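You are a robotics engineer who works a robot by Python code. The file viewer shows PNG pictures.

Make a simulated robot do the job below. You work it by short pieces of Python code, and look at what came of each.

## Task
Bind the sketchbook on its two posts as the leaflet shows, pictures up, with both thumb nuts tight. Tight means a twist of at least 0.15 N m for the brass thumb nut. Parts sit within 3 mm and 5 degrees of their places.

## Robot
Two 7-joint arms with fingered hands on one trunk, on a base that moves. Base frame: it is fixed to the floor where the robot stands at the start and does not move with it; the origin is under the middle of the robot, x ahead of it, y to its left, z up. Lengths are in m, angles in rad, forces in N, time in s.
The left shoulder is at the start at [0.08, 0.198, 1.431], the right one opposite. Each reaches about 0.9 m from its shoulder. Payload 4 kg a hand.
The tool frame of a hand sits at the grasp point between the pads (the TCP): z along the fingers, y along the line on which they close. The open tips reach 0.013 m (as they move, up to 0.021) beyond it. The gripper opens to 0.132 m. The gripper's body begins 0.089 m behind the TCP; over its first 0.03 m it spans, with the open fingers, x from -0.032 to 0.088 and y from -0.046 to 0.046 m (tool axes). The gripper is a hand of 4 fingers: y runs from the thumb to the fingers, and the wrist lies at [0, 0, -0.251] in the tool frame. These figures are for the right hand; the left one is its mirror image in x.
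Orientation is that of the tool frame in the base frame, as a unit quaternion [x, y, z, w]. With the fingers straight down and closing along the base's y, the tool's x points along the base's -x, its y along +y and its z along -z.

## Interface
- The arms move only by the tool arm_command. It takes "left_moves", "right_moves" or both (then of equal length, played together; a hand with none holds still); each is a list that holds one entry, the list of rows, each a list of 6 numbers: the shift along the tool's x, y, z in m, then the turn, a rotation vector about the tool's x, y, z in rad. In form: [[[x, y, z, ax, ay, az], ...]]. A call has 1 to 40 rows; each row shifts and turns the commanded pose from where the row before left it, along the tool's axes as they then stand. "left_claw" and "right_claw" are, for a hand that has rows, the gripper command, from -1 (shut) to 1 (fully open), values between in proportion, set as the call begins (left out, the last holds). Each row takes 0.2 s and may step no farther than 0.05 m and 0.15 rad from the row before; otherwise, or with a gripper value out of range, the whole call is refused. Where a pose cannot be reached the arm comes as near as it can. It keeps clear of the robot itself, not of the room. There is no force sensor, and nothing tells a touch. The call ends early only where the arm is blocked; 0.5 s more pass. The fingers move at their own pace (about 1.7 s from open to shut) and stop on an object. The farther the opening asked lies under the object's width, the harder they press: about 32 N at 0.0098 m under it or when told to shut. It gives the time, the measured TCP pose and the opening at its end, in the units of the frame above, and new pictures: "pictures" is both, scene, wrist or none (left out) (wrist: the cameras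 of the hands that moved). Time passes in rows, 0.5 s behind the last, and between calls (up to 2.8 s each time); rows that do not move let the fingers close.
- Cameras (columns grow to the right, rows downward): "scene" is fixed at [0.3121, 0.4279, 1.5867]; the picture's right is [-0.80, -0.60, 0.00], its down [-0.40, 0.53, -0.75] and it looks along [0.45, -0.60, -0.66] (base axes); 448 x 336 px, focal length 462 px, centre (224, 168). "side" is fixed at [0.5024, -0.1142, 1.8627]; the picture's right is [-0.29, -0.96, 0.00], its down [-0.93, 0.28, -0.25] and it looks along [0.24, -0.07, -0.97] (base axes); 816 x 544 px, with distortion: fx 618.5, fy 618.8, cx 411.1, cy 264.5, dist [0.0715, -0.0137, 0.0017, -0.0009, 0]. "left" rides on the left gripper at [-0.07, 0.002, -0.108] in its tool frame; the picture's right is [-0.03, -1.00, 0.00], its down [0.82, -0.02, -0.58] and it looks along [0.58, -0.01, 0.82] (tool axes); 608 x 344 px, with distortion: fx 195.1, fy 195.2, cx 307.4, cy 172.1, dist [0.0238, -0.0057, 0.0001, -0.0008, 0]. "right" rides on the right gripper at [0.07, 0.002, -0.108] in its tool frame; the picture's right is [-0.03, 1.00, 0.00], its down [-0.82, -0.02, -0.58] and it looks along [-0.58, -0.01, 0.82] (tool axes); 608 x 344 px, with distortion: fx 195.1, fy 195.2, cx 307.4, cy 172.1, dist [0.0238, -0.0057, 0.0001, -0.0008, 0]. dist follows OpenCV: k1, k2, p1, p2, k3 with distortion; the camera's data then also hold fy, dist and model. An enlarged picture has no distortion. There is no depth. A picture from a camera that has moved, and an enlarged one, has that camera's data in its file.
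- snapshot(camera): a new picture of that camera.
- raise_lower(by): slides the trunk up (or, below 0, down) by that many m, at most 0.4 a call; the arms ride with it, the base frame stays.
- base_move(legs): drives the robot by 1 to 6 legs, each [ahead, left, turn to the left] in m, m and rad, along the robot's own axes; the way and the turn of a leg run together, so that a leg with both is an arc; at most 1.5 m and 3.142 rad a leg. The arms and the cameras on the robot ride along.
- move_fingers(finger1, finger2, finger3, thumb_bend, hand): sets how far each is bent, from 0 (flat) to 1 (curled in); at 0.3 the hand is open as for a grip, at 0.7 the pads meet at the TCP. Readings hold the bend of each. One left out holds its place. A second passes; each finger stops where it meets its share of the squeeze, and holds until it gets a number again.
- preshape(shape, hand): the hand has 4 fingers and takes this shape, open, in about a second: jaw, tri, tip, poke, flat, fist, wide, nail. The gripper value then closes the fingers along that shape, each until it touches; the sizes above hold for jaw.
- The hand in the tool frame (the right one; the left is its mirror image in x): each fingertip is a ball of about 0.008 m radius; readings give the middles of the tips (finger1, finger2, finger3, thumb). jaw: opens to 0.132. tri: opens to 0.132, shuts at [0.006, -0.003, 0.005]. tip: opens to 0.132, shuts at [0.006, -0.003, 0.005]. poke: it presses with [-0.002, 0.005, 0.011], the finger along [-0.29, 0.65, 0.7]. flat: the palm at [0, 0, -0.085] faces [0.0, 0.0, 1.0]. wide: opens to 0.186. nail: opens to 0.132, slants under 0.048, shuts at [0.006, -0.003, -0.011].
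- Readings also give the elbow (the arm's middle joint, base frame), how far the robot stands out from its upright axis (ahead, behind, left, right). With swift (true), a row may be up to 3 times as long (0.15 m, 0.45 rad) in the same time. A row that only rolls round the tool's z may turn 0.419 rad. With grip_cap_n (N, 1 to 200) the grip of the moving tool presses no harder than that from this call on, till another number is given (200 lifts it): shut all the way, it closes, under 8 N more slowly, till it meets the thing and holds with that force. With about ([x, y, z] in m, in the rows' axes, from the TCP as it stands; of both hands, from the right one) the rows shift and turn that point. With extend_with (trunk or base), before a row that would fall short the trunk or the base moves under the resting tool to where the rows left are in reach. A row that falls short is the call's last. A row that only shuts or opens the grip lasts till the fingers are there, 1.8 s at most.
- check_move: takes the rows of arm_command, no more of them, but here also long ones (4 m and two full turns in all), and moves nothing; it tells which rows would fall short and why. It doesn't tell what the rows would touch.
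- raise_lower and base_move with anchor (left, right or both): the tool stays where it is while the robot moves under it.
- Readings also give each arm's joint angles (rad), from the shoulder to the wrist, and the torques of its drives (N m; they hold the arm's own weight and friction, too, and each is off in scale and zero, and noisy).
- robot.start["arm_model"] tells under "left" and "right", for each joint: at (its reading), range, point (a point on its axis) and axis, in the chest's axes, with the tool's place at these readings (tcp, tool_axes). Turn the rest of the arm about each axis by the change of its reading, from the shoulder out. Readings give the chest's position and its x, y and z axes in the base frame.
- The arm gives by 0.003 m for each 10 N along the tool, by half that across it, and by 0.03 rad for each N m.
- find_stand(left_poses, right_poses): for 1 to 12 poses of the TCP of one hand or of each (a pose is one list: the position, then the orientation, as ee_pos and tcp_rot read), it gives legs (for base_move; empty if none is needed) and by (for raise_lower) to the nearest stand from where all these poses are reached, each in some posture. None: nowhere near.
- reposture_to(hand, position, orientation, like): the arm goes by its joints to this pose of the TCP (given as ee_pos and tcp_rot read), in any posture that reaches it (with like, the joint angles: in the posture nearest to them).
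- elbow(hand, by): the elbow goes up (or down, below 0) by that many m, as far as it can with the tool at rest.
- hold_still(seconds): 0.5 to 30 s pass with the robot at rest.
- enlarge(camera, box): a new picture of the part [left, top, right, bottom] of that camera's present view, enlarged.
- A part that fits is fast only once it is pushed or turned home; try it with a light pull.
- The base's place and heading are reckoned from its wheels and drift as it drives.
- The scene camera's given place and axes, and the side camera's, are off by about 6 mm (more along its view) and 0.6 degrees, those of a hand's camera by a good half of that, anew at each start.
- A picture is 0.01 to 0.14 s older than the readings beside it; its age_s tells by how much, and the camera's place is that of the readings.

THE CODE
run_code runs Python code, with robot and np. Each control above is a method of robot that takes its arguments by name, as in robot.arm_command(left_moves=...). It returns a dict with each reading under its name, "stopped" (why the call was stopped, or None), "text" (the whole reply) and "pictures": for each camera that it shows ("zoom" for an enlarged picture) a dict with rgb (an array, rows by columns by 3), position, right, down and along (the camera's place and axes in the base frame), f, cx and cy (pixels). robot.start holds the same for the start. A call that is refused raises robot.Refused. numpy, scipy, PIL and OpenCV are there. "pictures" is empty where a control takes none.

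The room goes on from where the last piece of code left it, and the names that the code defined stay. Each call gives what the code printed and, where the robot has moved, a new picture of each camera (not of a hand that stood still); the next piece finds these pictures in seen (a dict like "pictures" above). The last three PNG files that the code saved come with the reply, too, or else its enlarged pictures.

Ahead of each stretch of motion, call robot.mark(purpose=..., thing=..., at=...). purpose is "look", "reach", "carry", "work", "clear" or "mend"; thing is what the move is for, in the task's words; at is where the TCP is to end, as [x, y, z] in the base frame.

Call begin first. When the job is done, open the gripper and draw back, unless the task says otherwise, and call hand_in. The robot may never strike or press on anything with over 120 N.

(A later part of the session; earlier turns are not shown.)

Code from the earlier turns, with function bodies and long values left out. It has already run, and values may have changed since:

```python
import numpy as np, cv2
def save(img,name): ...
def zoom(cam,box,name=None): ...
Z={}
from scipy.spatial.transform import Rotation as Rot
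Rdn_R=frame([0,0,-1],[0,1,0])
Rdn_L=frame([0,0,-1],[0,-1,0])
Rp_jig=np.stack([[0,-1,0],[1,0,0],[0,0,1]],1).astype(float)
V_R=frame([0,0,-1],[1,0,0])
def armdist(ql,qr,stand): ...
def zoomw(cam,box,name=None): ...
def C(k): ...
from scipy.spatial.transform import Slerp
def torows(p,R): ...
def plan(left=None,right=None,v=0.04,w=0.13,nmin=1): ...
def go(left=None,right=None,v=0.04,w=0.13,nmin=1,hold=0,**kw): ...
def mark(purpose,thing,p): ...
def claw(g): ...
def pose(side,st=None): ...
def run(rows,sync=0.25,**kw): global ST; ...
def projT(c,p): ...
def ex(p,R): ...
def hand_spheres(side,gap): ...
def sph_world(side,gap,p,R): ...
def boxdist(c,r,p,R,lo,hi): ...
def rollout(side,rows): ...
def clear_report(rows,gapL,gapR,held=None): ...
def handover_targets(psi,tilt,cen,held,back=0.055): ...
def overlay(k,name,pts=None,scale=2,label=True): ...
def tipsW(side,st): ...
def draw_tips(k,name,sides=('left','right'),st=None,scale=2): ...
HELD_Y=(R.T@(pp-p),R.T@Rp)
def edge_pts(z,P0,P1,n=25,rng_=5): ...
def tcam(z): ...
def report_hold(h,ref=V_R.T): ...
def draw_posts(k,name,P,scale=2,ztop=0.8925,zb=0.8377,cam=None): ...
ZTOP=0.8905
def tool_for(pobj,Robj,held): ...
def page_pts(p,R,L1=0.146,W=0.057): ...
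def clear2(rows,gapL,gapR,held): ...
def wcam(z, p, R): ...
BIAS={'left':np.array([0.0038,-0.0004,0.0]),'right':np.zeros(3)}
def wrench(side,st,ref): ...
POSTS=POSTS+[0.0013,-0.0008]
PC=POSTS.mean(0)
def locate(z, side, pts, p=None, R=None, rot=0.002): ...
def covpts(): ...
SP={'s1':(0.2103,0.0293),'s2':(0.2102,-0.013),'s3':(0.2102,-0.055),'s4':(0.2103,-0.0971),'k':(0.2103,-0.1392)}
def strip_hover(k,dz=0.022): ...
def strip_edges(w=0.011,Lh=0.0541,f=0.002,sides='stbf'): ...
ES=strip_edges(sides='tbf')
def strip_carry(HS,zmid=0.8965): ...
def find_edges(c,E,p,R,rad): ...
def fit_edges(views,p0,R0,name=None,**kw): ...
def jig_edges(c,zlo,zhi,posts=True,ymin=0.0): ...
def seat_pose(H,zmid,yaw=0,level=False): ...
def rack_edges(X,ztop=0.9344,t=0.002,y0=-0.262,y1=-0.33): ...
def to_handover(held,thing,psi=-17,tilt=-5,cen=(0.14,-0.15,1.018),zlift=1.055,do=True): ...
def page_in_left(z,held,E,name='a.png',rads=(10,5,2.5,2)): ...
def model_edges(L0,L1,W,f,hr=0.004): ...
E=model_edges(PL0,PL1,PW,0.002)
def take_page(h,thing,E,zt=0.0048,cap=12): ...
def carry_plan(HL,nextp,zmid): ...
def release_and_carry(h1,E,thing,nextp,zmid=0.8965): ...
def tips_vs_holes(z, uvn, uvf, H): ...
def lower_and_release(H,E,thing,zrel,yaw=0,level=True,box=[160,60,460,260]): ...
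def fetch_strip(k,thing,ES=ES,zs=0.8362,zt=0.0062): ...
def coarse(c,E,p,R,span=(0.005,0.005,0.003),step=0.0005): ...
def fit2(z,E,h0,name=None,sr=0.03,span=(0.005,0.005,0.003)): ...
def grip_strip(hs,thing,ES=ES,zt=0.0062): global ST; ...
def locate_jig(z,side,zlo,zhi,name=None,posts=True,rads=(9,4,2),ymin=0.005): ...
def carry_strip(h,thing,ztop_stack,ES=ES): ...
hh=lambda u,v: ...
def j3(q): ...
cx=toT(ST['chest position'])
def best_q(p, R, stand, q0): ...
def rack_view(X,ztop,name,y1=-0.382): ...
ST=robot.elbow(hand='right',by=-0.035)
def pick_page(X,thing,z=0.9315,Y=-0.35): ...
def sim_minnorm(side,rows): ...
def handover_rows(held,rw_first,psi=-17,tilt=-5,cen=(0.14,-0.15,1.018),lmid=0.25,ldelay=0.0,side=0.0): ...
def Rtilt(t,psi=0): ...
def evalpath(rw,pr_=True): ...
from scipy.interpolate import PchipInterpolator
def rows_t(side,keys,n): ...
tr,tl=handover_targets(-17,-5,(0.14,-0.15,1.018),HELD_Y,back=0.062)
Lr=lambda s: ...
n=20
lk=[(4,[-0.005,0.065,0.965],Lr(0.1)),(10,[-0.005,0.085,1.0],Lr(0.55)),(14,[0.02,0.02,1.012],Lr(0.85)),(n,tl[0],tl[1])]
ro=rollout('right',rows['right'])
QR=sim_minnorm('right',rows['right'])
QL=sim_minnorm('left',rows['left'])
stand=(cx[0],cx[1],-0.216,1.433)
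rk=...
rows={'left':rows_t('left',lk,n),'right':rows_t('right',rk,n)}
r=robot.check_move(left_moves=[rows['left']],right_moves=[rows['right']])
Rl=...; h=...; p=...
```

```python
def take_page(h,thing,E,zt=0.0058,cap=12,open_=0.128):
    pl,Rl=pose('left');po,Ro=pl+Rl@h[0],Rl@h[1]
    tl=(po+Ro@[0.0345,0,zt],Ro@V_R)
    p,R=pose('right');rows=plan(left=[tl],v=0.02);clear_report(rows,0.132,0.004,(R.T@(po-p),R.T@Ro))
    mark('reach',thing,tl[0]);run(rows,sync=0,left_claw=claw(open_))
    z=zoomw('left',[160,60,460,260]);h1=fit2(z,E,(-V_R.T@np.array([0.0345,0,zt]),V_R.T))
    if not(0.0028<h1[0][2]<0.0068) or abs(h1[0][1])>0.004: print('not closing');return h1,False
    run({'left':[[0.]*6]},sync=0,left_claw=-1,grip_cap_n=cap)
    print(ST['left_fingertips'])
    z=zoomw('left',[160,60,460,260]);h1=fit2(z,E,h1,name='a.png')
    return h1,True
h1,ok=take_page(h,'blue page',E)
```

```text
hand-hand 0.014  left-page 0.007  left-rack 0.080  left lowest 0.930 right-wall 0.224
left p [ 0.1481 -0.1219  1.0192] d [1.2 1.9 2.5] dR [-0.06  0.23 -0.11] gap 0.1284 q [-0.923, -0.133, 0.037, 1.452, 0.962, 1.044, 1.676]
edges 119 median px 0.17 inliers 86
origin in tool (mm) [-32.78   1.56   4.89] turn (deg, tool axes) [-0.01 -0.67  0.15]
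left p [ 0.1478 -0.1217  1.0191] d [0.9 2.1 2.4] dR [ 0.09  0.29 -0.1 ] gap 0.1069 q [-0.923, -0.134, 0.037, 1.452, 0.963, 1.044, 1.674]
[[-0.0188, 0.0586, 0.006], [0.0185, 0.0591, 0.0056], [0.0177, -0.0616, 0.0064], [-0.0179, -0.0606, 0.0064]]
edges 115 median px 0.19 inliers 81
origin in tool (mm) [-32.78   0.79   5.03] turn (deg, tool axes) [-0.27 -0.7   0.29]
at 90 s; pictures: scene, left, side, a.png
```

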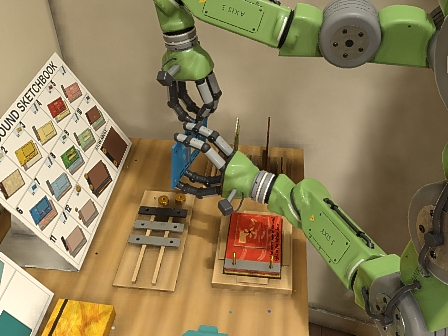

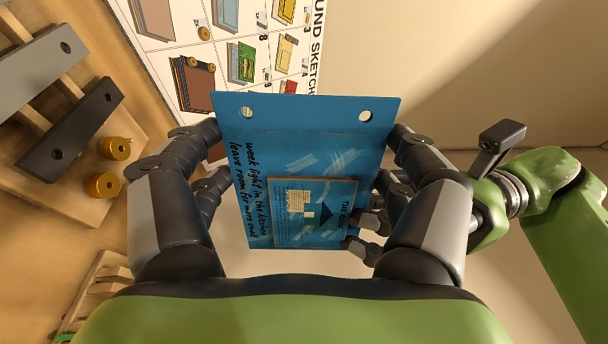

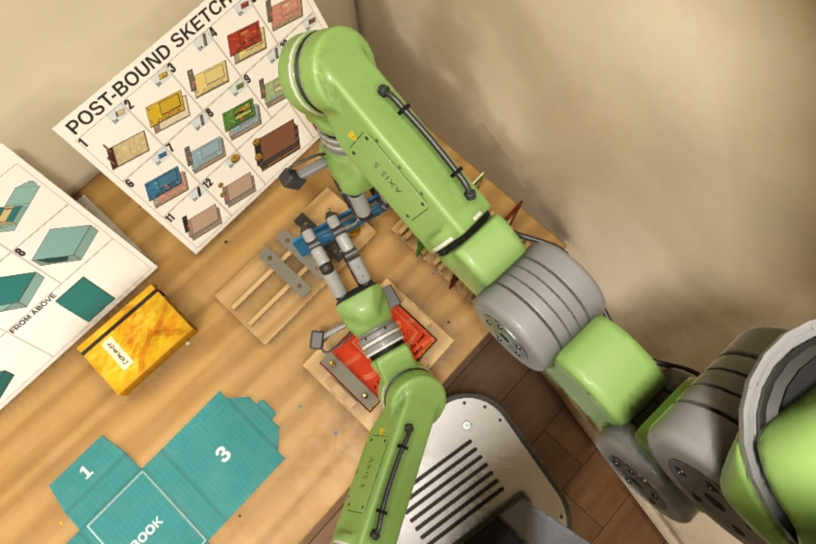

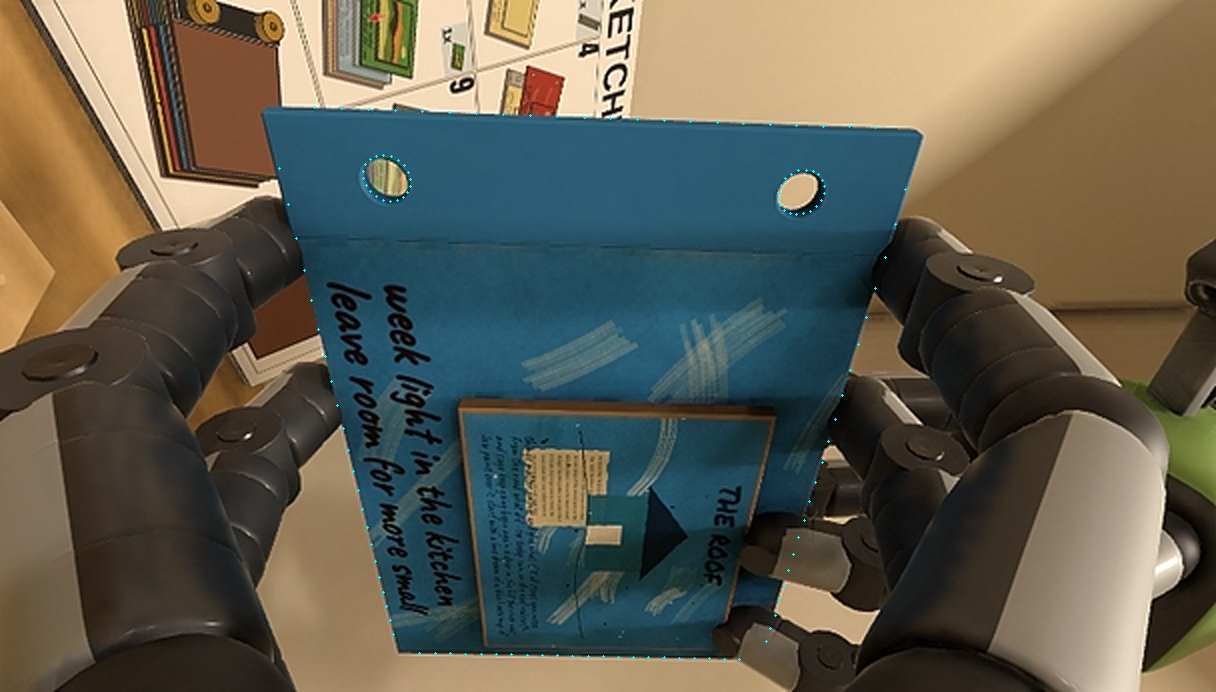

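```python
def release_and_carry(h1,E,thing,nextp,zmid=0.8975):
    mark('clear',thing,pose('right')[0])
    run({'right':[[0.]*6]},right_claw=claw(0.02),sync=0.15)
    z=zoomw('left',[160,60,460,260]);H=fit_edges([(tcam(z),E)],*h1,rads=(12,6,3,2),sr=0.08,name='c.png');report_hold(H);print(ST['left_finger_gap'])
    if H[0][2]>0.0075 or np.linalg.norm(Rot.from_matrix(H[1]@V_R).as_rotvec())>0.06: print('grip changed');return H,False
    lw,rw=carry_plan(H,nextp,zmid);rows=plan(left=lw,right=rw);clear2(rows,0.106,0.02,H)
    r=robot.check_move(**{s+'_moves':[x] for s,x in rows.items()});print(r['text'][:30])
    if 'every row is in reach' not in r['text']: print(r['text']);return H,False
    mark('carry',thing,lw[-1][0]);run(rows,sync=0.0)
    z=zoomw('left',[160,60,460,260]);H=fit_edges([(tcam(z),E)],*H,rads=(6,3,2),name='b.png');report_hold(H)
    return H,True
HL,ok=release_and_carry(h1,E,'blue page',[0.0657,-0.35,0.978])
if ok:
    z=zoomw('left',[222,65,392,145]);d,yaw=locate_jig(z,'left',0.857,0.865,posts=False,name='a.png',ymin=0.008)
```

```text
right p [ 0.1266 -0.1906  1.0689] d [ 1.3 -0.6  1.1] dR [ 0.3  -0.32  0.06] gap 0.0205 q [-0.145, -0.044, 1.417, 0.49, 1.967, 2.784, 2.142]
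edges 113 median px 0.18 inliers 79
origin in tool (mm) [-32.77   0.9    4.5 ] turn (deg, tool axes) [-0.59 -0.87  0.26]
0.1049
hand-hand 0.015 left-rack 0.016 right-rack 0.021 right-wall 0.058
 right-page [0.003 0.003 0.003 0.004 0.005 0.007 0.009 0.011 0.012 0.011 0.012 0.016 0.022 0.028 0.036 0.043] 0.0029813228541775757
 posts [0.043 0.044 0.045 0.045 0.047 0.048 0.045 0.041 0.034 0.027 0.02  0.012 0.009 0.006] 0.006157815782570023
every row is in reach
left fin
left p [-0.0042 -0.0343  0.9031] d [-1.5  0.2  0.9] dR [-0.14  0.27 -0.05] gap 0.1049 q [-0.654, -0.332, 0.536, 1.625, 2.32, 2.279, 0.045]
right p [ 0.0661 -0.3488  0.9781] d [0.4 1.2 0.1] dR [ 0.31 -0.08 -0.14] gap 0.0205 q [0.243, -0.374, 1.333, 0.817, 2.354, 2.222, 1.895]
edges 126 median px 0.27 inliers 92
origin in tool (mm) [-33.04   1.03   4.5 ] turn (deg, tool axes) [-0.49 -1.88  0.17]
edges 17 median px 0.06 inliers 17
posts seen off by mm [0.8  1.42 0.  ] yaw deg 0.01
at 95 s; pictures: scene, right, left, side, c.png, b.png, a.png
```

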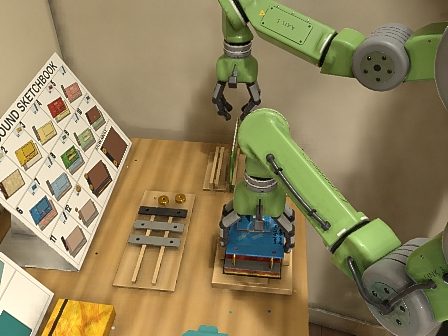

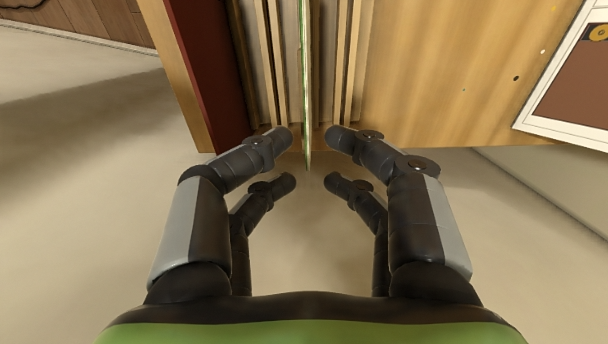

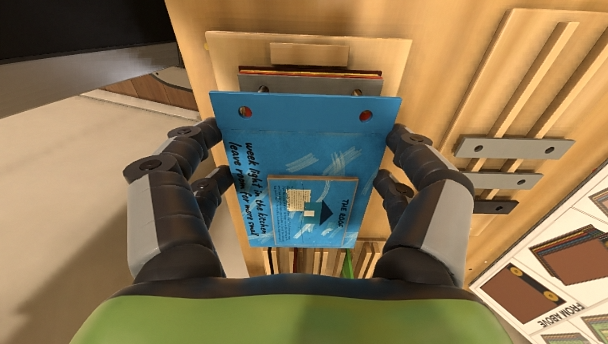

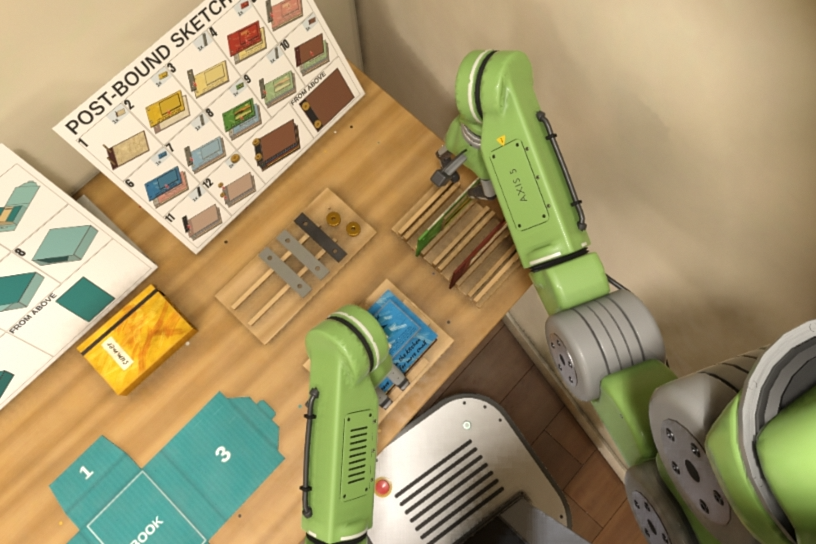

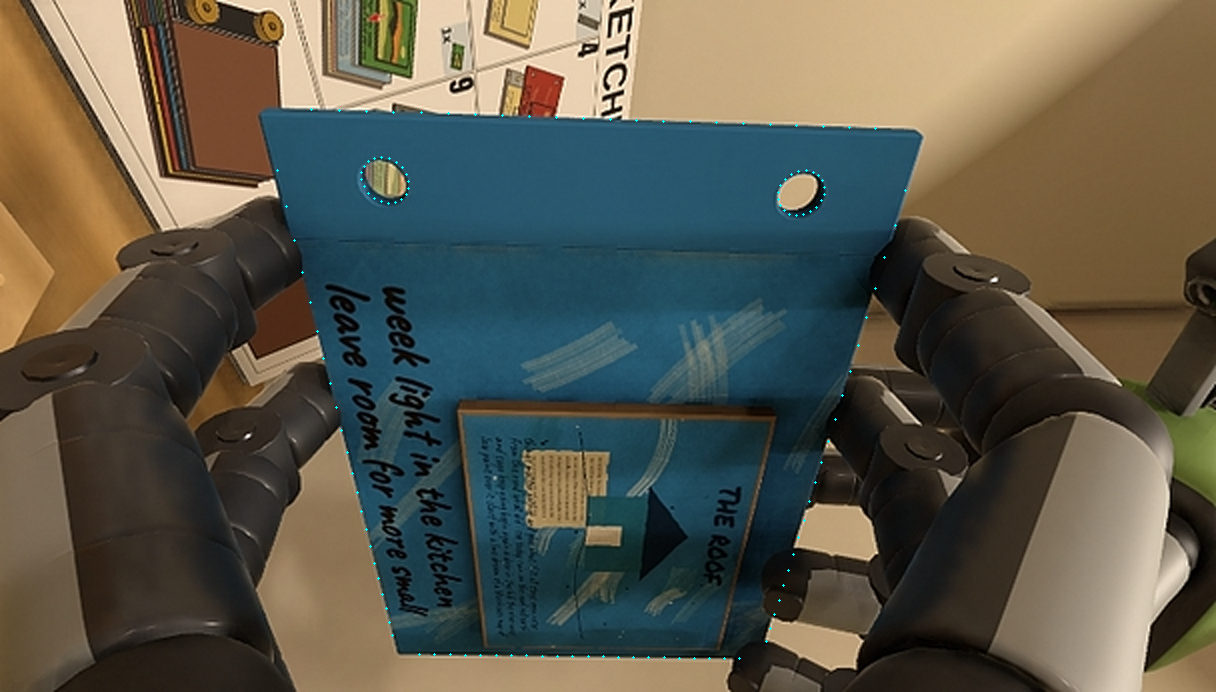

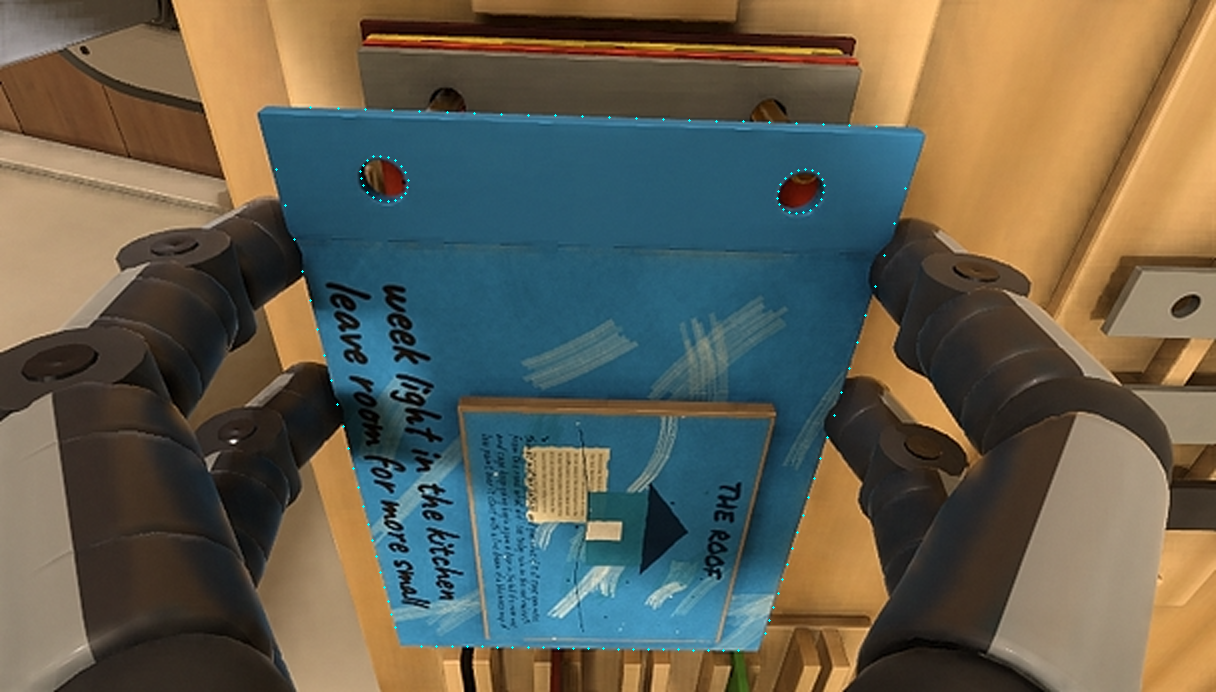

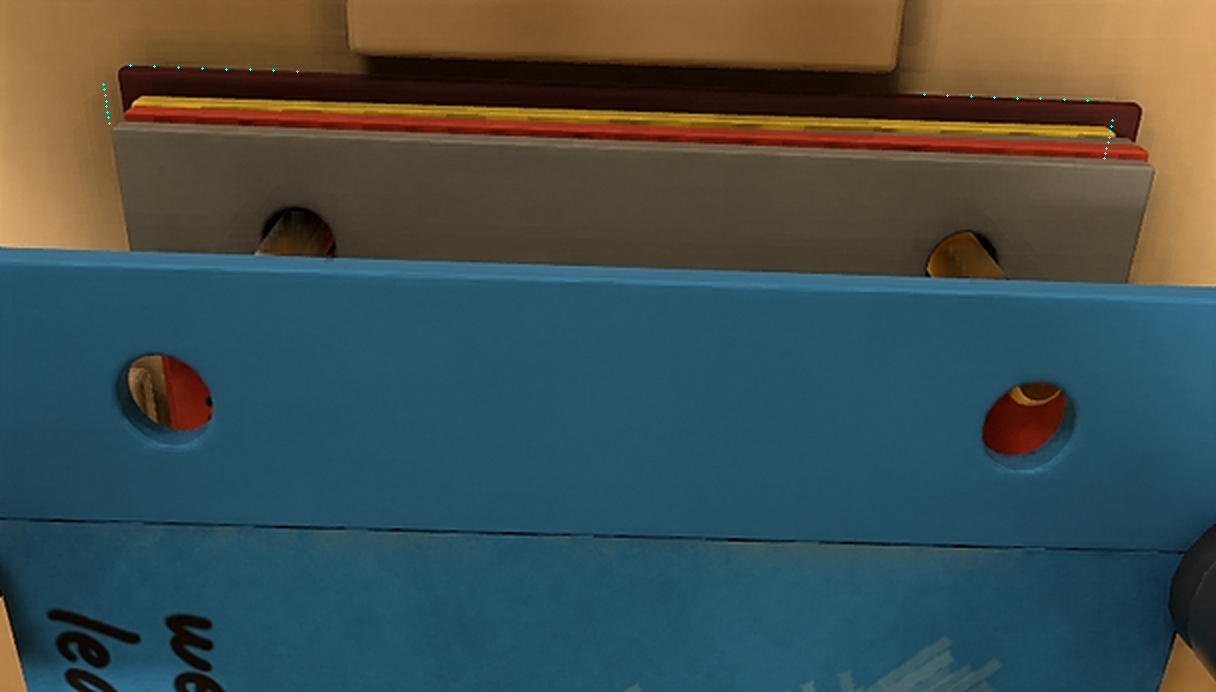

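```python
def covsil(): return np.r_[PC+[-0.0575,0.0136],0.836],np.r_[PC+[0.0573,0.0135],0.836]
cn,cf=covsil()
x=locate(z,'left',[(cn,*hh(118,68)),(cf,*hh(1142,106)),(np.r_[POSTS[0],ZTOP],*hh(1036,385))],rot=0.001)
p,R=pose('left');print('page true',p+x[:3]+R@HL[0],PC)
```

```text
res [-0.9  0.7 -4.1  1.2  3.9 -1.4] shift mm [ 2.09 -0.13 -1.92] turn [-0.04  0.08  0.02]
page true [-0.0017 -0.0017  0.8952] [ 0.0012 -0.0006]
at 95 s; pictures: none, as the robot has not moved
```

```python
BIAS['left']=x[:3]+[0.0002,0,0.0005]
def engage(H,E,thing,zrel,yaw=0,level=True,box=[222,65,392,145],z2=0.8855):
    t1=seat_pose(H,0.8945,yaw,level);t2=seat_pose(H,z2,yaw,level);ref=ST
    mark('carry',thing,seat_pose(H,zrel,yaw,level)[0])
    go(left=[t1+(0.0025,),t2+(0.004,)],sync=0);print('force',wrench('left',ST,ref))
    zz=zoomw('left',[160,60,460,260]) if level else zoomw('left',box)
    h=fit_edges([(tcam(zz),E)],*H,rads=(5,3,2),sr=0.08);report_hold(h)
    z=zoomw('left',box);save(cv2.resize(z['rgb'],None,fx=2,fy=2,interpolation=cv2.INTER_CUBIC),'a.png');return h,z
HL,z=engage(HL,E,'blue page',0.865)
```

```text
left p [-0.0001 -0.0328  0.8936] d [-0.   0.5  1.1] dR [ 0.17  0.03 -0.06] gap 0.1048 q [-0.635, -0.325, 0.506, 1.625, 2.365, 2.222, 0.066]
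force [-1.6637  2.9062  4.3508]
edges 126 median px 0.50 inliers 101
origin in tool (mm) [-32.98   1.23   3.89] turn (deg, tool axes) [-0.32 -2.22  0.07]
at 97 s; pictures: scene, left, side, a.png
```

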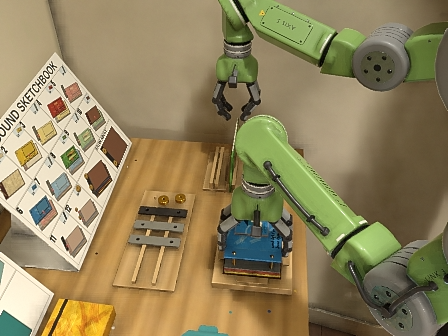

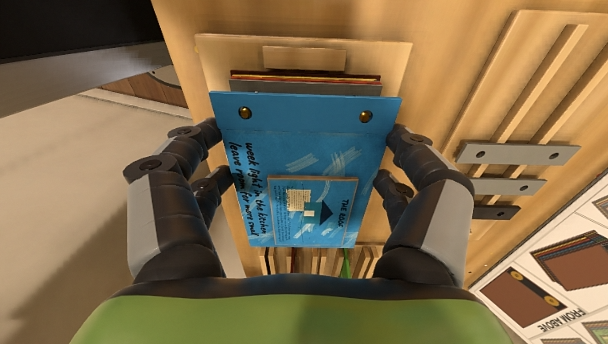

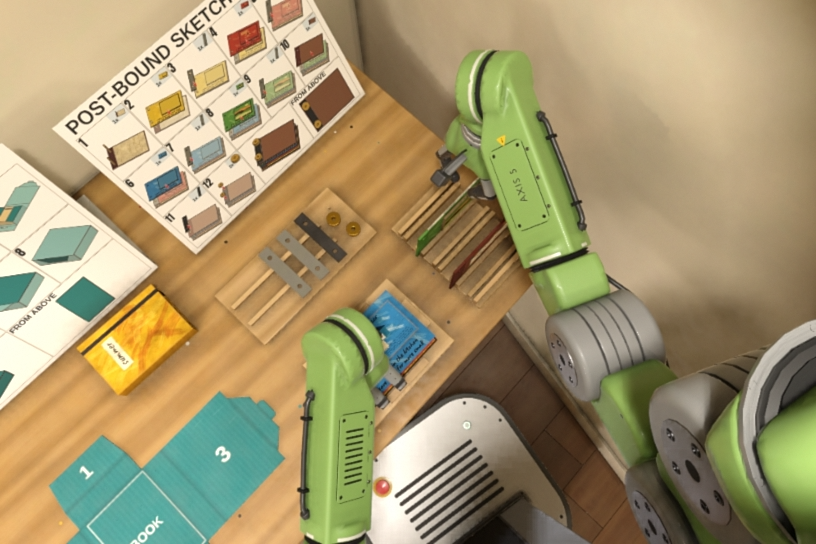

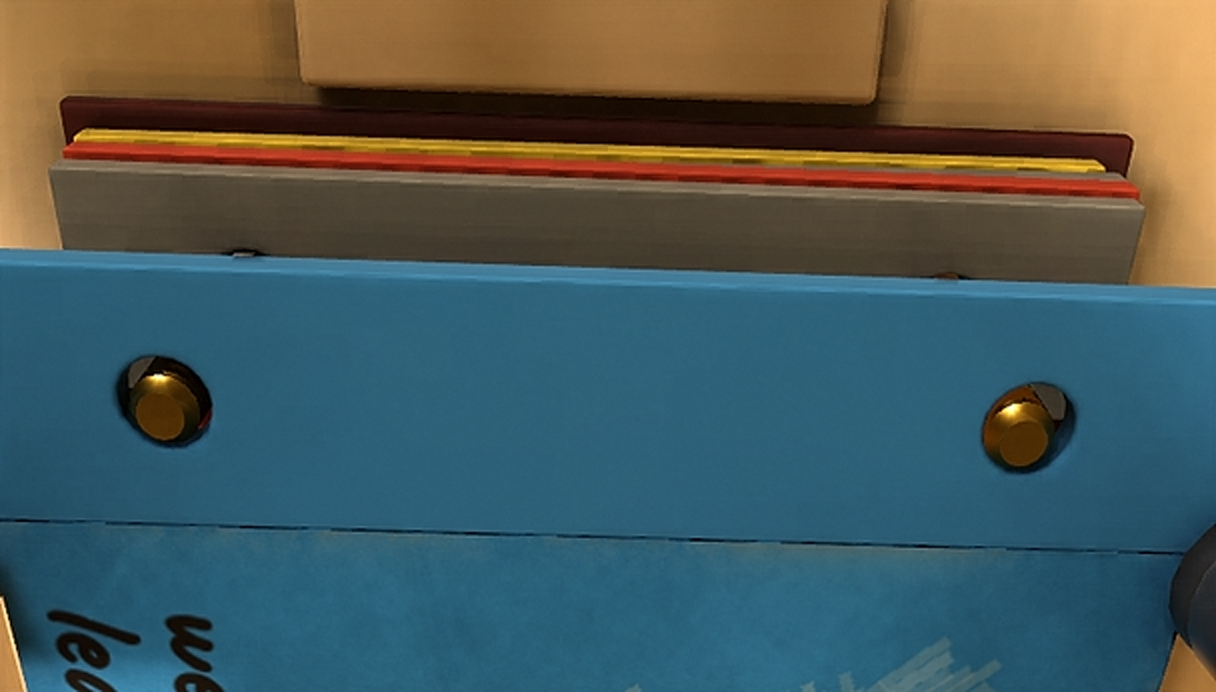

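```python
def rebias(z,uvn,uvf):
    x=locate(z,'left',[(np.r_[POSTS[1],ZTOP],*uvn),(np.r_[POSTS[0],ZTOP],*uvf)],rot=0.001);BIAS['left']=x[:3].copy()
tips_vs_holes(z,hh(160,416),hh(1024,444),HL);rebias(z,hh(160,416),hh(1024,444))
Z['L30']=lower_and_release(HL,E,'blue page',0.8645)
Z['Sc30']=zoom('scene',[218,238,292,294],'c.png');Z['Sc30']['cam']='scene'
```

```text
tops in object frame (eL,eW,n) mm [  1.2 -36.3   2.8] [ 1.3 35.7  3.2]
res [-0.   0.8  0.  -0.8] shift mm [2.71 1.22 0.05] turn [-0.    0.01  0.02]
left p [ 0.     -0.0346  0.8703] d [0.3 0.  0.7] dR [ 0.15 -0.21 -0.01] gap 0.1045 q [-0.632, -0.298, 0.443, 1.597, 2.436, 2.112, 0.129]
force [ 1.5742 -0.0406 -1.2966]
edges 82 median px 0.21 inliers 60
origin in tool (mm) [-30.96   0.79   3.88] turn (deg, tool axes) [ 0.05 -0.33 -0.33]
left p [-0.0001 -0.0349  0.8704] d [ 0.2 -0.2  0.8] dR [ 0.15 -0.21 -0.01] gap 0.1289 q [-0.632, -0.298, 0.443, 1.597, 2.436, 2.112, 0.129]
at 100 s; pictures: scene, left, side, b.png, a.png, c.png
```

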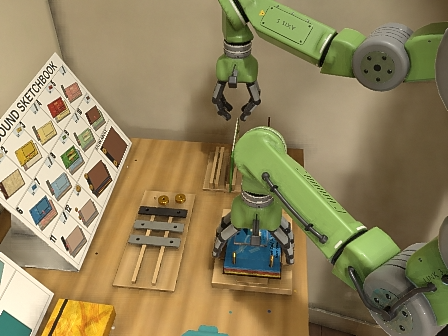

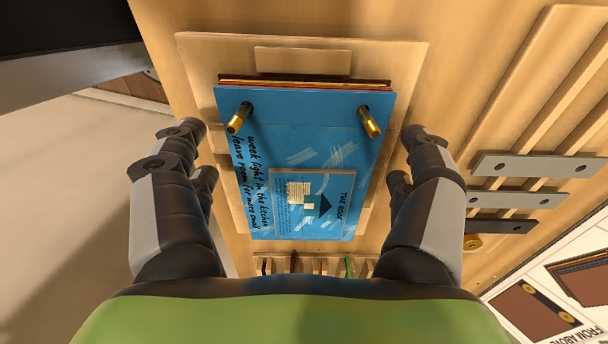

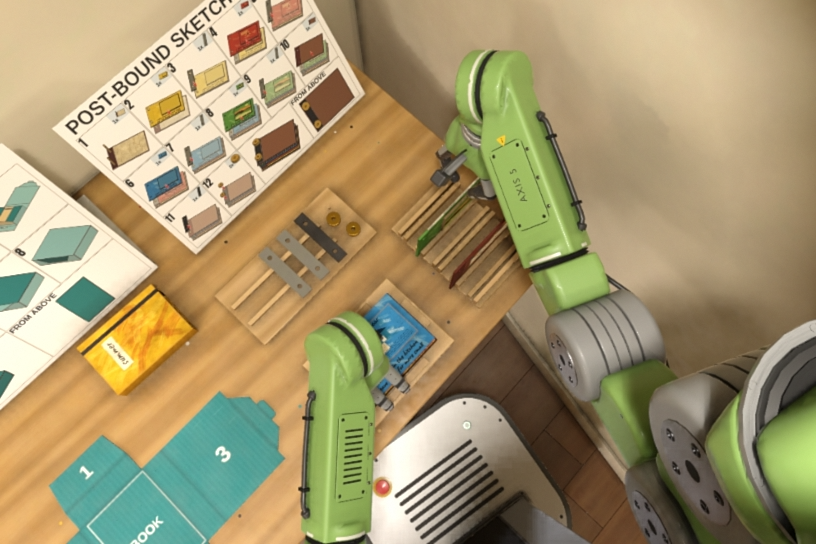

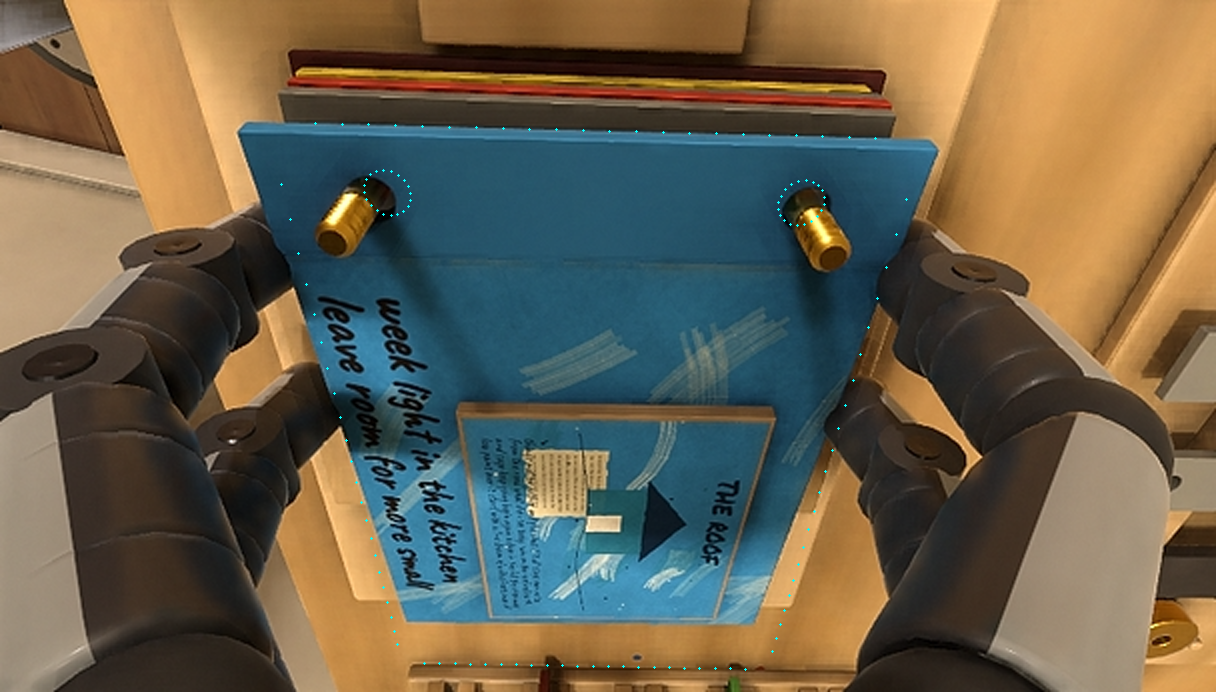

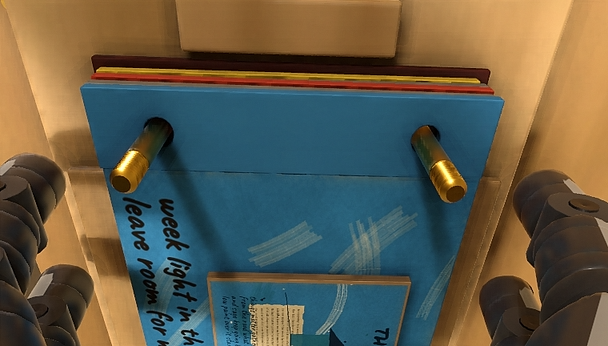

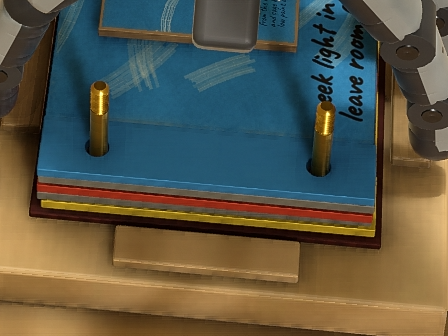

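```python
rebias(Z['L30'],(120,183),(455,193))
def fetch_strip(k,thing,ES=ES,zs=0.8362):
    p,R=pose('left');t=strip_hover(k)
    wp=[([p[0],p[1],0.907],Rdn_L,0.03),([p[0]+0.03,p[1]+0.15*(t[1]-p[1]),0.92],Rdn_L),([t[0]-0.06,t[1]-0.2*(t[1]-p[1]),0.92],Rdn_L),(t+[0,0,0.012],Rdn_L),(t,Rdn_L,0.02)]
    rows=plan(left=wp);clear2(rows,0.128,0.02,None)
    ext=plan(left=wp+[(t-[0,0,0.026],Rdn_L,0.02)])
    r=robot.check_move(left_moves=[ext['left']])
    if 'every row is in reach' not in r['text']: print(r['text']);return None
    mark('reach',thing,strip_hover(k,0));run(rows,sync=0,left_claw=claw(0.126))
    z=zoomw('left',[215,85,405,190]);p,R=pose('left');pt=p+BIAS['left']
    h0=(R.T@(np.array([*SP[k],zs])-pt),R.T@Rp_jig)
    return fit2(z,ES,h0,name='b.png',sr=0.01,span=(0.006,0.006,0.004))
hs=fetch_strip('s3','grey spacer')
```

```text
res [-0.   0.5  0.  -0.5] shift mm [ 3.62  0.86 -0.24] turn [-0.    0.    0.01]
hand-hand 0.137 left-rack 0.126 right-rack 0.021 right-wall 0.058
 posts [0.023 0.026 0.029 0.032 0.035 0.042 0.049 0.06  0.071 0.084 0.091 0.099 0.099 0.099] 0.018025070066580447
left p [ 0.2036 -0.0728  0.8651] d [-3.   1.   1.2] dR [-0.07  0.36  0.11] gap 0.1262 q [-0.384, 0.442, 0.208, 0.888, 2.55, 1.868, 0.007]
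edges 86 median px 0.24 inliers 79
origin in tool (mm) [-18.56  -1.42  26.8 ] turn (deg, tool axes) [ 0.02 -0.94  0.11]
at 102 s; pictures: scene, left, side, b.png
```

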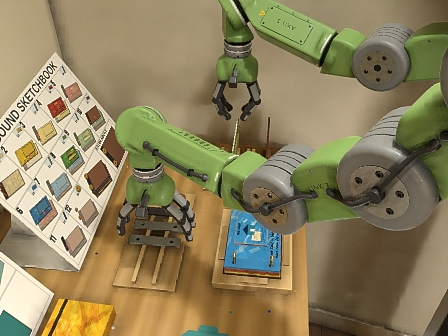

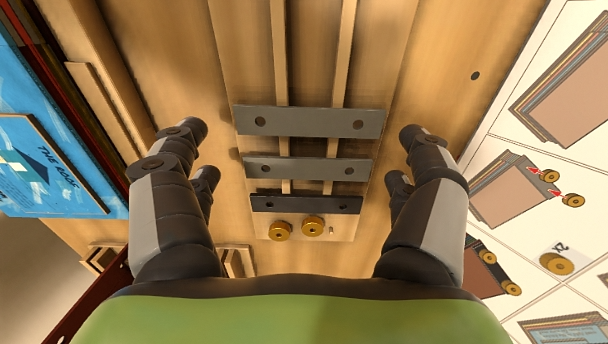

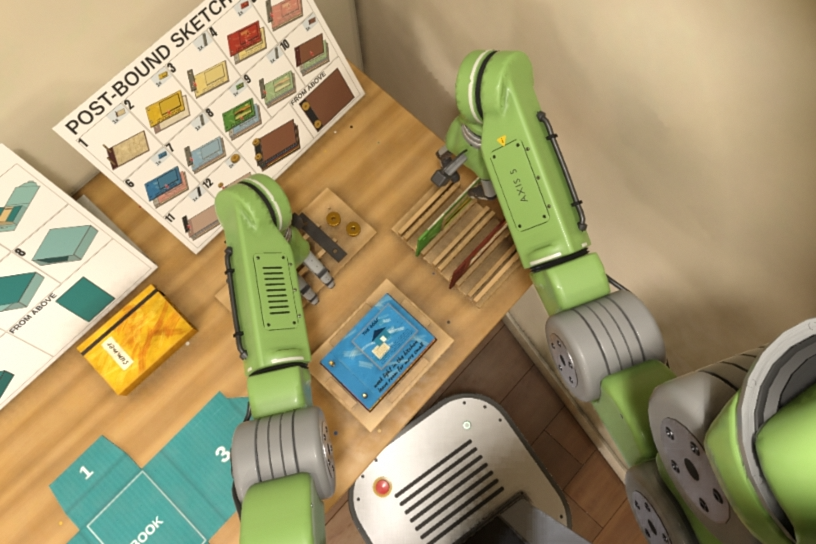

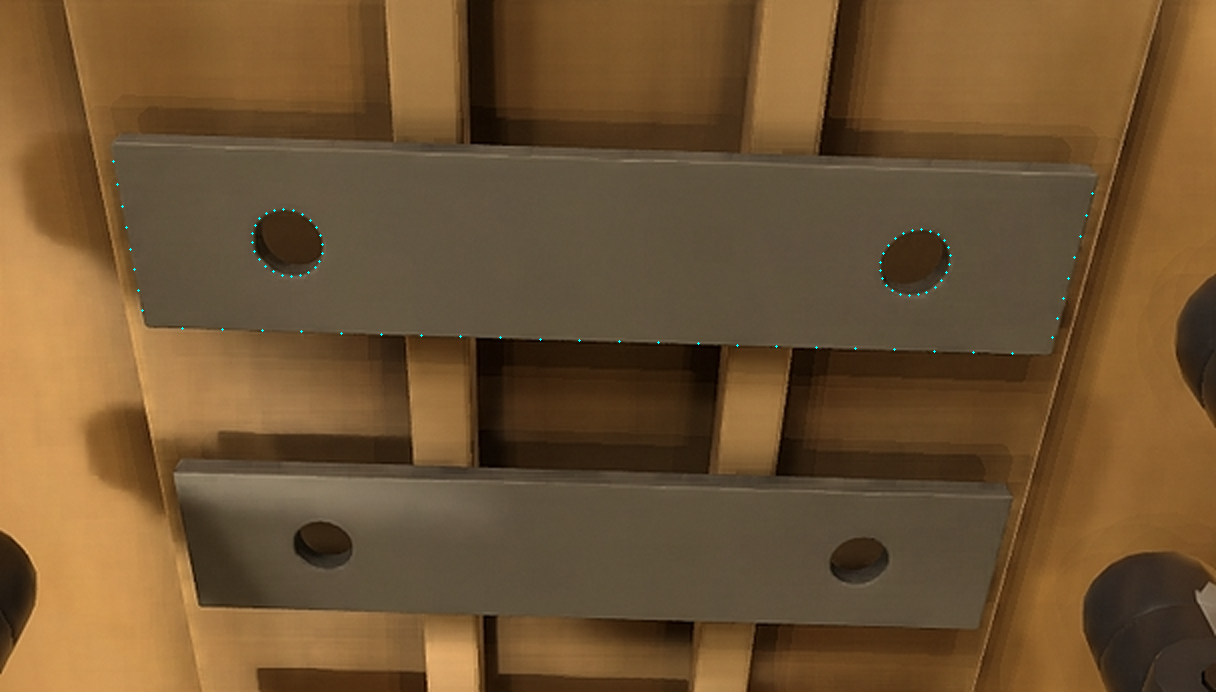

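```python
def grip_strip(hs,thing,ES=ES,zt=0.0058):
    global ST
    p,R=pose('left');t=p+R@(hs[0]-np.array([-0.018,0.0,zt]))
    mark('reach',thing,t);go(left=[(t,Rdn_L)],v=0.012,sync=0,grip_cap_n=11,left_claw=claw(0.119))
    ST=robot.move_fingers(finger1=0.45,thumb_bend=0.45,hand='left');print(ST['left_fingertips'],ST['left_finger_gap'])
    if ST['left_fingertips'][0][1]-ST['left_fingertips'][3][1]>0.1232:
        ST=robot.hold_still(seconds=0.5);print(ST['left_fingertips'],ST['left_finger_gap'])
    z=zoomw('left',[185,80,435,200]);return fit2(z,ES,(np.array([-0.018,0.0,zt]),V_R.T),name='c.png')
def carry_strip(h,thing,ES=ES):
    p,R=pose('left');wp=[(p+[0,0,0.012],Rdn_L,0.008)]+strip_carry(h,0.8975)
    rows=plan(left=wp);clear2(rows,0.126,0.02,None)
    mark('carry',thing,wp[-1][0]);run(rows,sync=0);print(ST['left_fingertips'])
    z=zoomw('left',[205,70,410,170]);H=fit2(z,ES,h,name='b.png',sr=0.1)
    p,R=pose('left');c=wcam(z,p+BIAS['left'],R);print('cover corners expected',[((projT(c,q)+0.5)*2-0.5).round() for q in covsil()])
    return H,z
h=grip_strip(hs,'grey spacer')
if abs(h[0][2]-0.005)<0.0025: HS,z=carry_strip(h,'grey spacer')
```

```text
left p [ 0.2085 -0.0715  0.8422] d [ 0.5  1.8 -0.7] dR [-0.01  0.26 -0.05] gap 0.1182 q [-0.38, 0.492, 0.143, 0.824, 2.602, 1.756, 0.054]
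[[-0.0178, 0.0608, 0.0065], [0.0178, 0.0676, 0.0059], [0.0184, -0.0674, 0.0052], [-0.0182, -0.0606, 0.0057]] 0.1056
edges 84 median px 0.25 inliers 74
origin in tool (mm) [-17.48   2.76   3.31] turn (deg, tool axes) [-0.46 -0.94  0.03]
hand-hand 0.149 left-rack 0.127 right-rack 0.021 right-wall 0.058
 posts [0.059 0.047 0.033 0.024 0.02  0.017 0.014 0.012 0.011 0.018 0.018 0.02  0.021 0.022] 0.010569409749386022
left p [ 0.0023 -0.0188  0.9013] d [2.  0.1 0.2] dR [-0.01  0.26  0.08] gap 0.1055 q [-0.609, -0.351, 0.55, 1.627, 2.3, 2.304, -0.017]
[[-0.018, 0.0616, 0.0055], [0.0181, 0.0668, 0.0049], [0.0184, -0.0674, 0.0052], [-0.019, -0.0592, 0.0057]]
edges 81 median px 0.32 inliers 56
origin in tool (mm) [-17.89   3.62   3.27] turn (deg, tool axes) [-0.48 -1.12 -0.5 ]
cover corners expected [array([193., 163.]), array([983., 189.])]
at 108 s; pictures: scene, left, side, c.png, b.png
```

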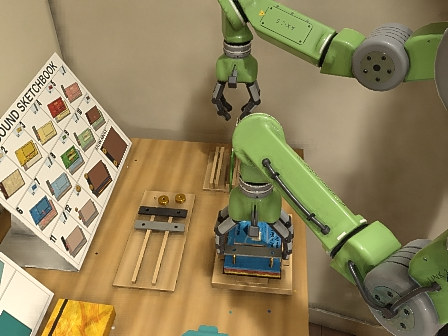

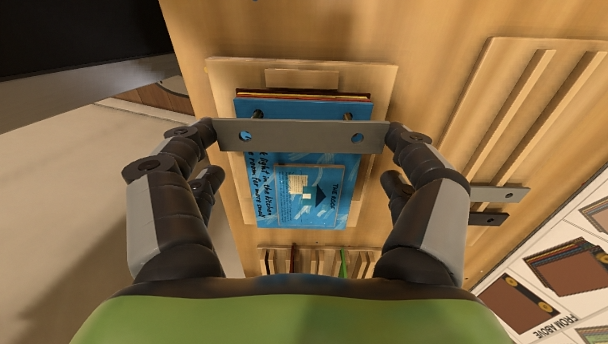

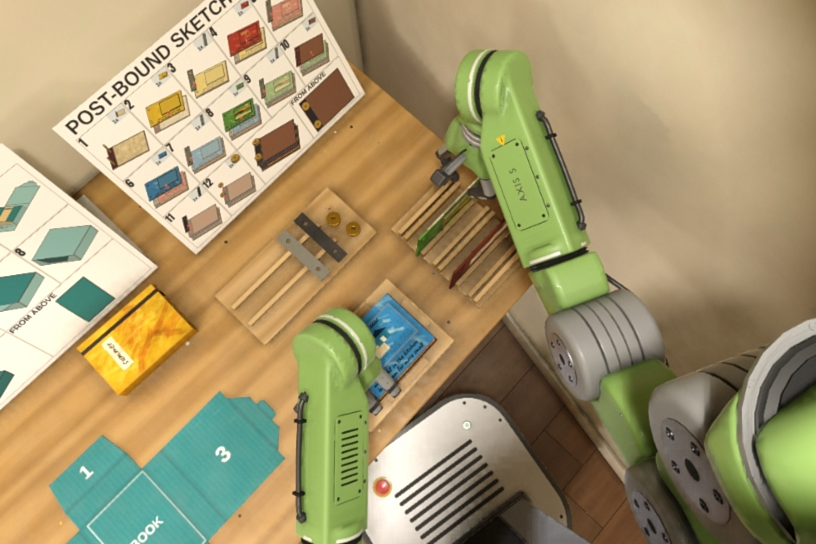

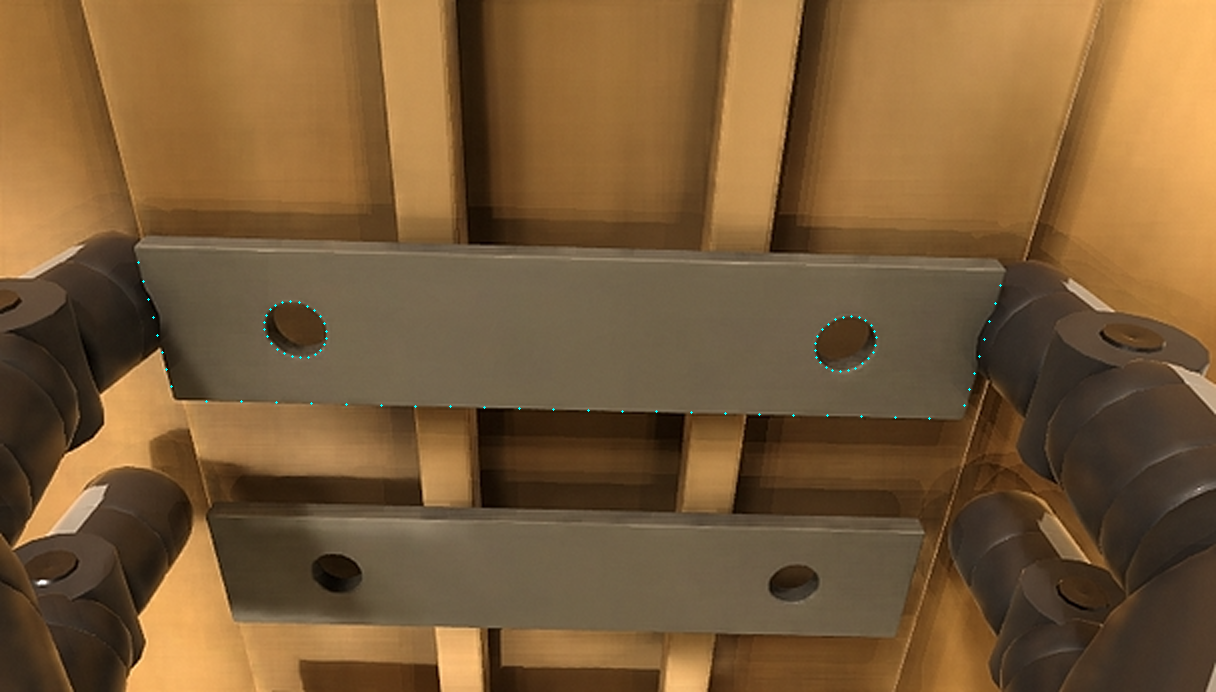

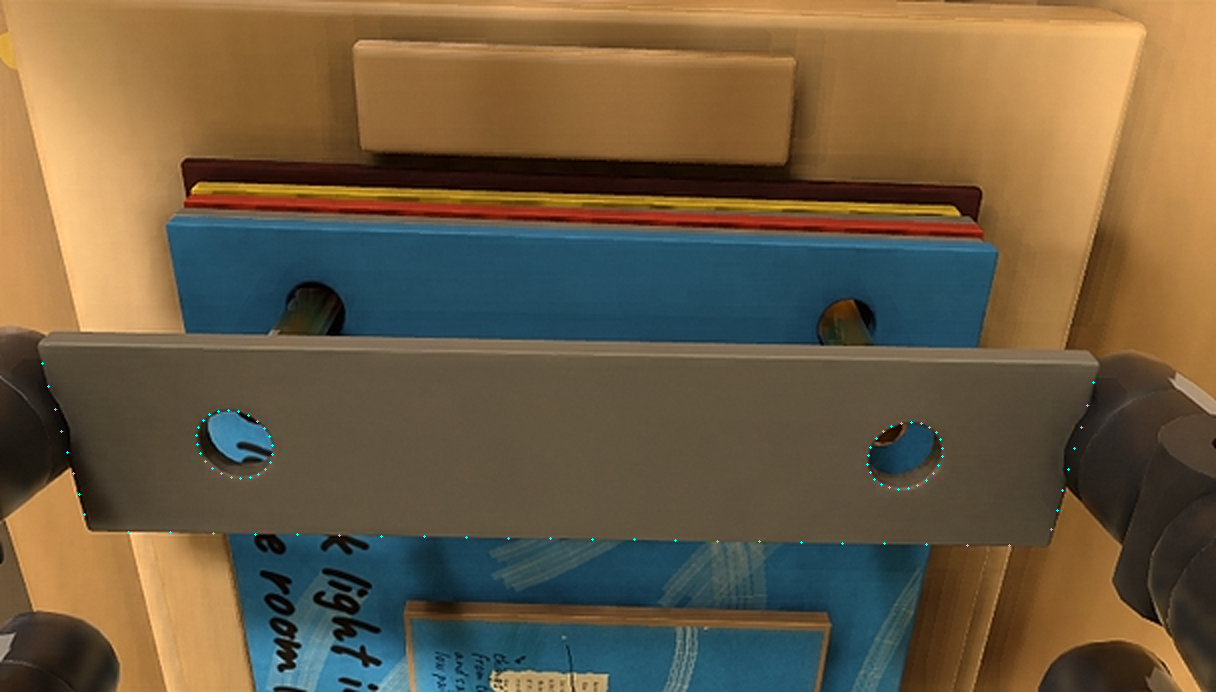

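```python
def rebias_cov(z,n_,f_,extra=[]):
    cn,cf=covsil();x=locate(z,'left',[(cn,*hh(*n_)),(cf,*hh(*f_))]+[(np.r_[POSTS[i],ZTOP],*hh(*uv)) for i,uv in extra],rot=0.001)
    BIAS['left']=x[:3]+[0,0,0.001];return x
x=rebias_cov(z,(181,160),(982,188),[(0,(886,429))])
p,R=pose('left');print('strip true',p+x[:3]+R@HS[0],PC)
yaw=0
HS,z=engage(HS,ES,'grey spacer',0.8685,level=False,box=[205,70,410,170])
```

```text
res [-0.3  0.4 -1.6 -0.2  1.5 -0.1] shift mm [ 4.85  0.25 -1.95] turn [-0.01  0.03  0.01]
strip true [ 0.0015 -0.0009  0.8958] [ 0.0012 -0.0006]
left p [ 0.0014 -0.0172  0.8907] d [1.7 1.6 1. ] dR [ 0.04  0.16 -0.05] gap 0.1055 q [-0.606, -0.344, 0.52, 1.62, 2.334, 2.255, 0.002]
force [-0.3301 -0.7523  0.5479]
edges 81 median px 0.22 inliers 68
origin in tool (mm) [-17.41   3.68   3.22] turn (deg, tool axes) [-0.66 -0.84 -0.23]
at 109 s; pictures: scene, left, side, a.png
```

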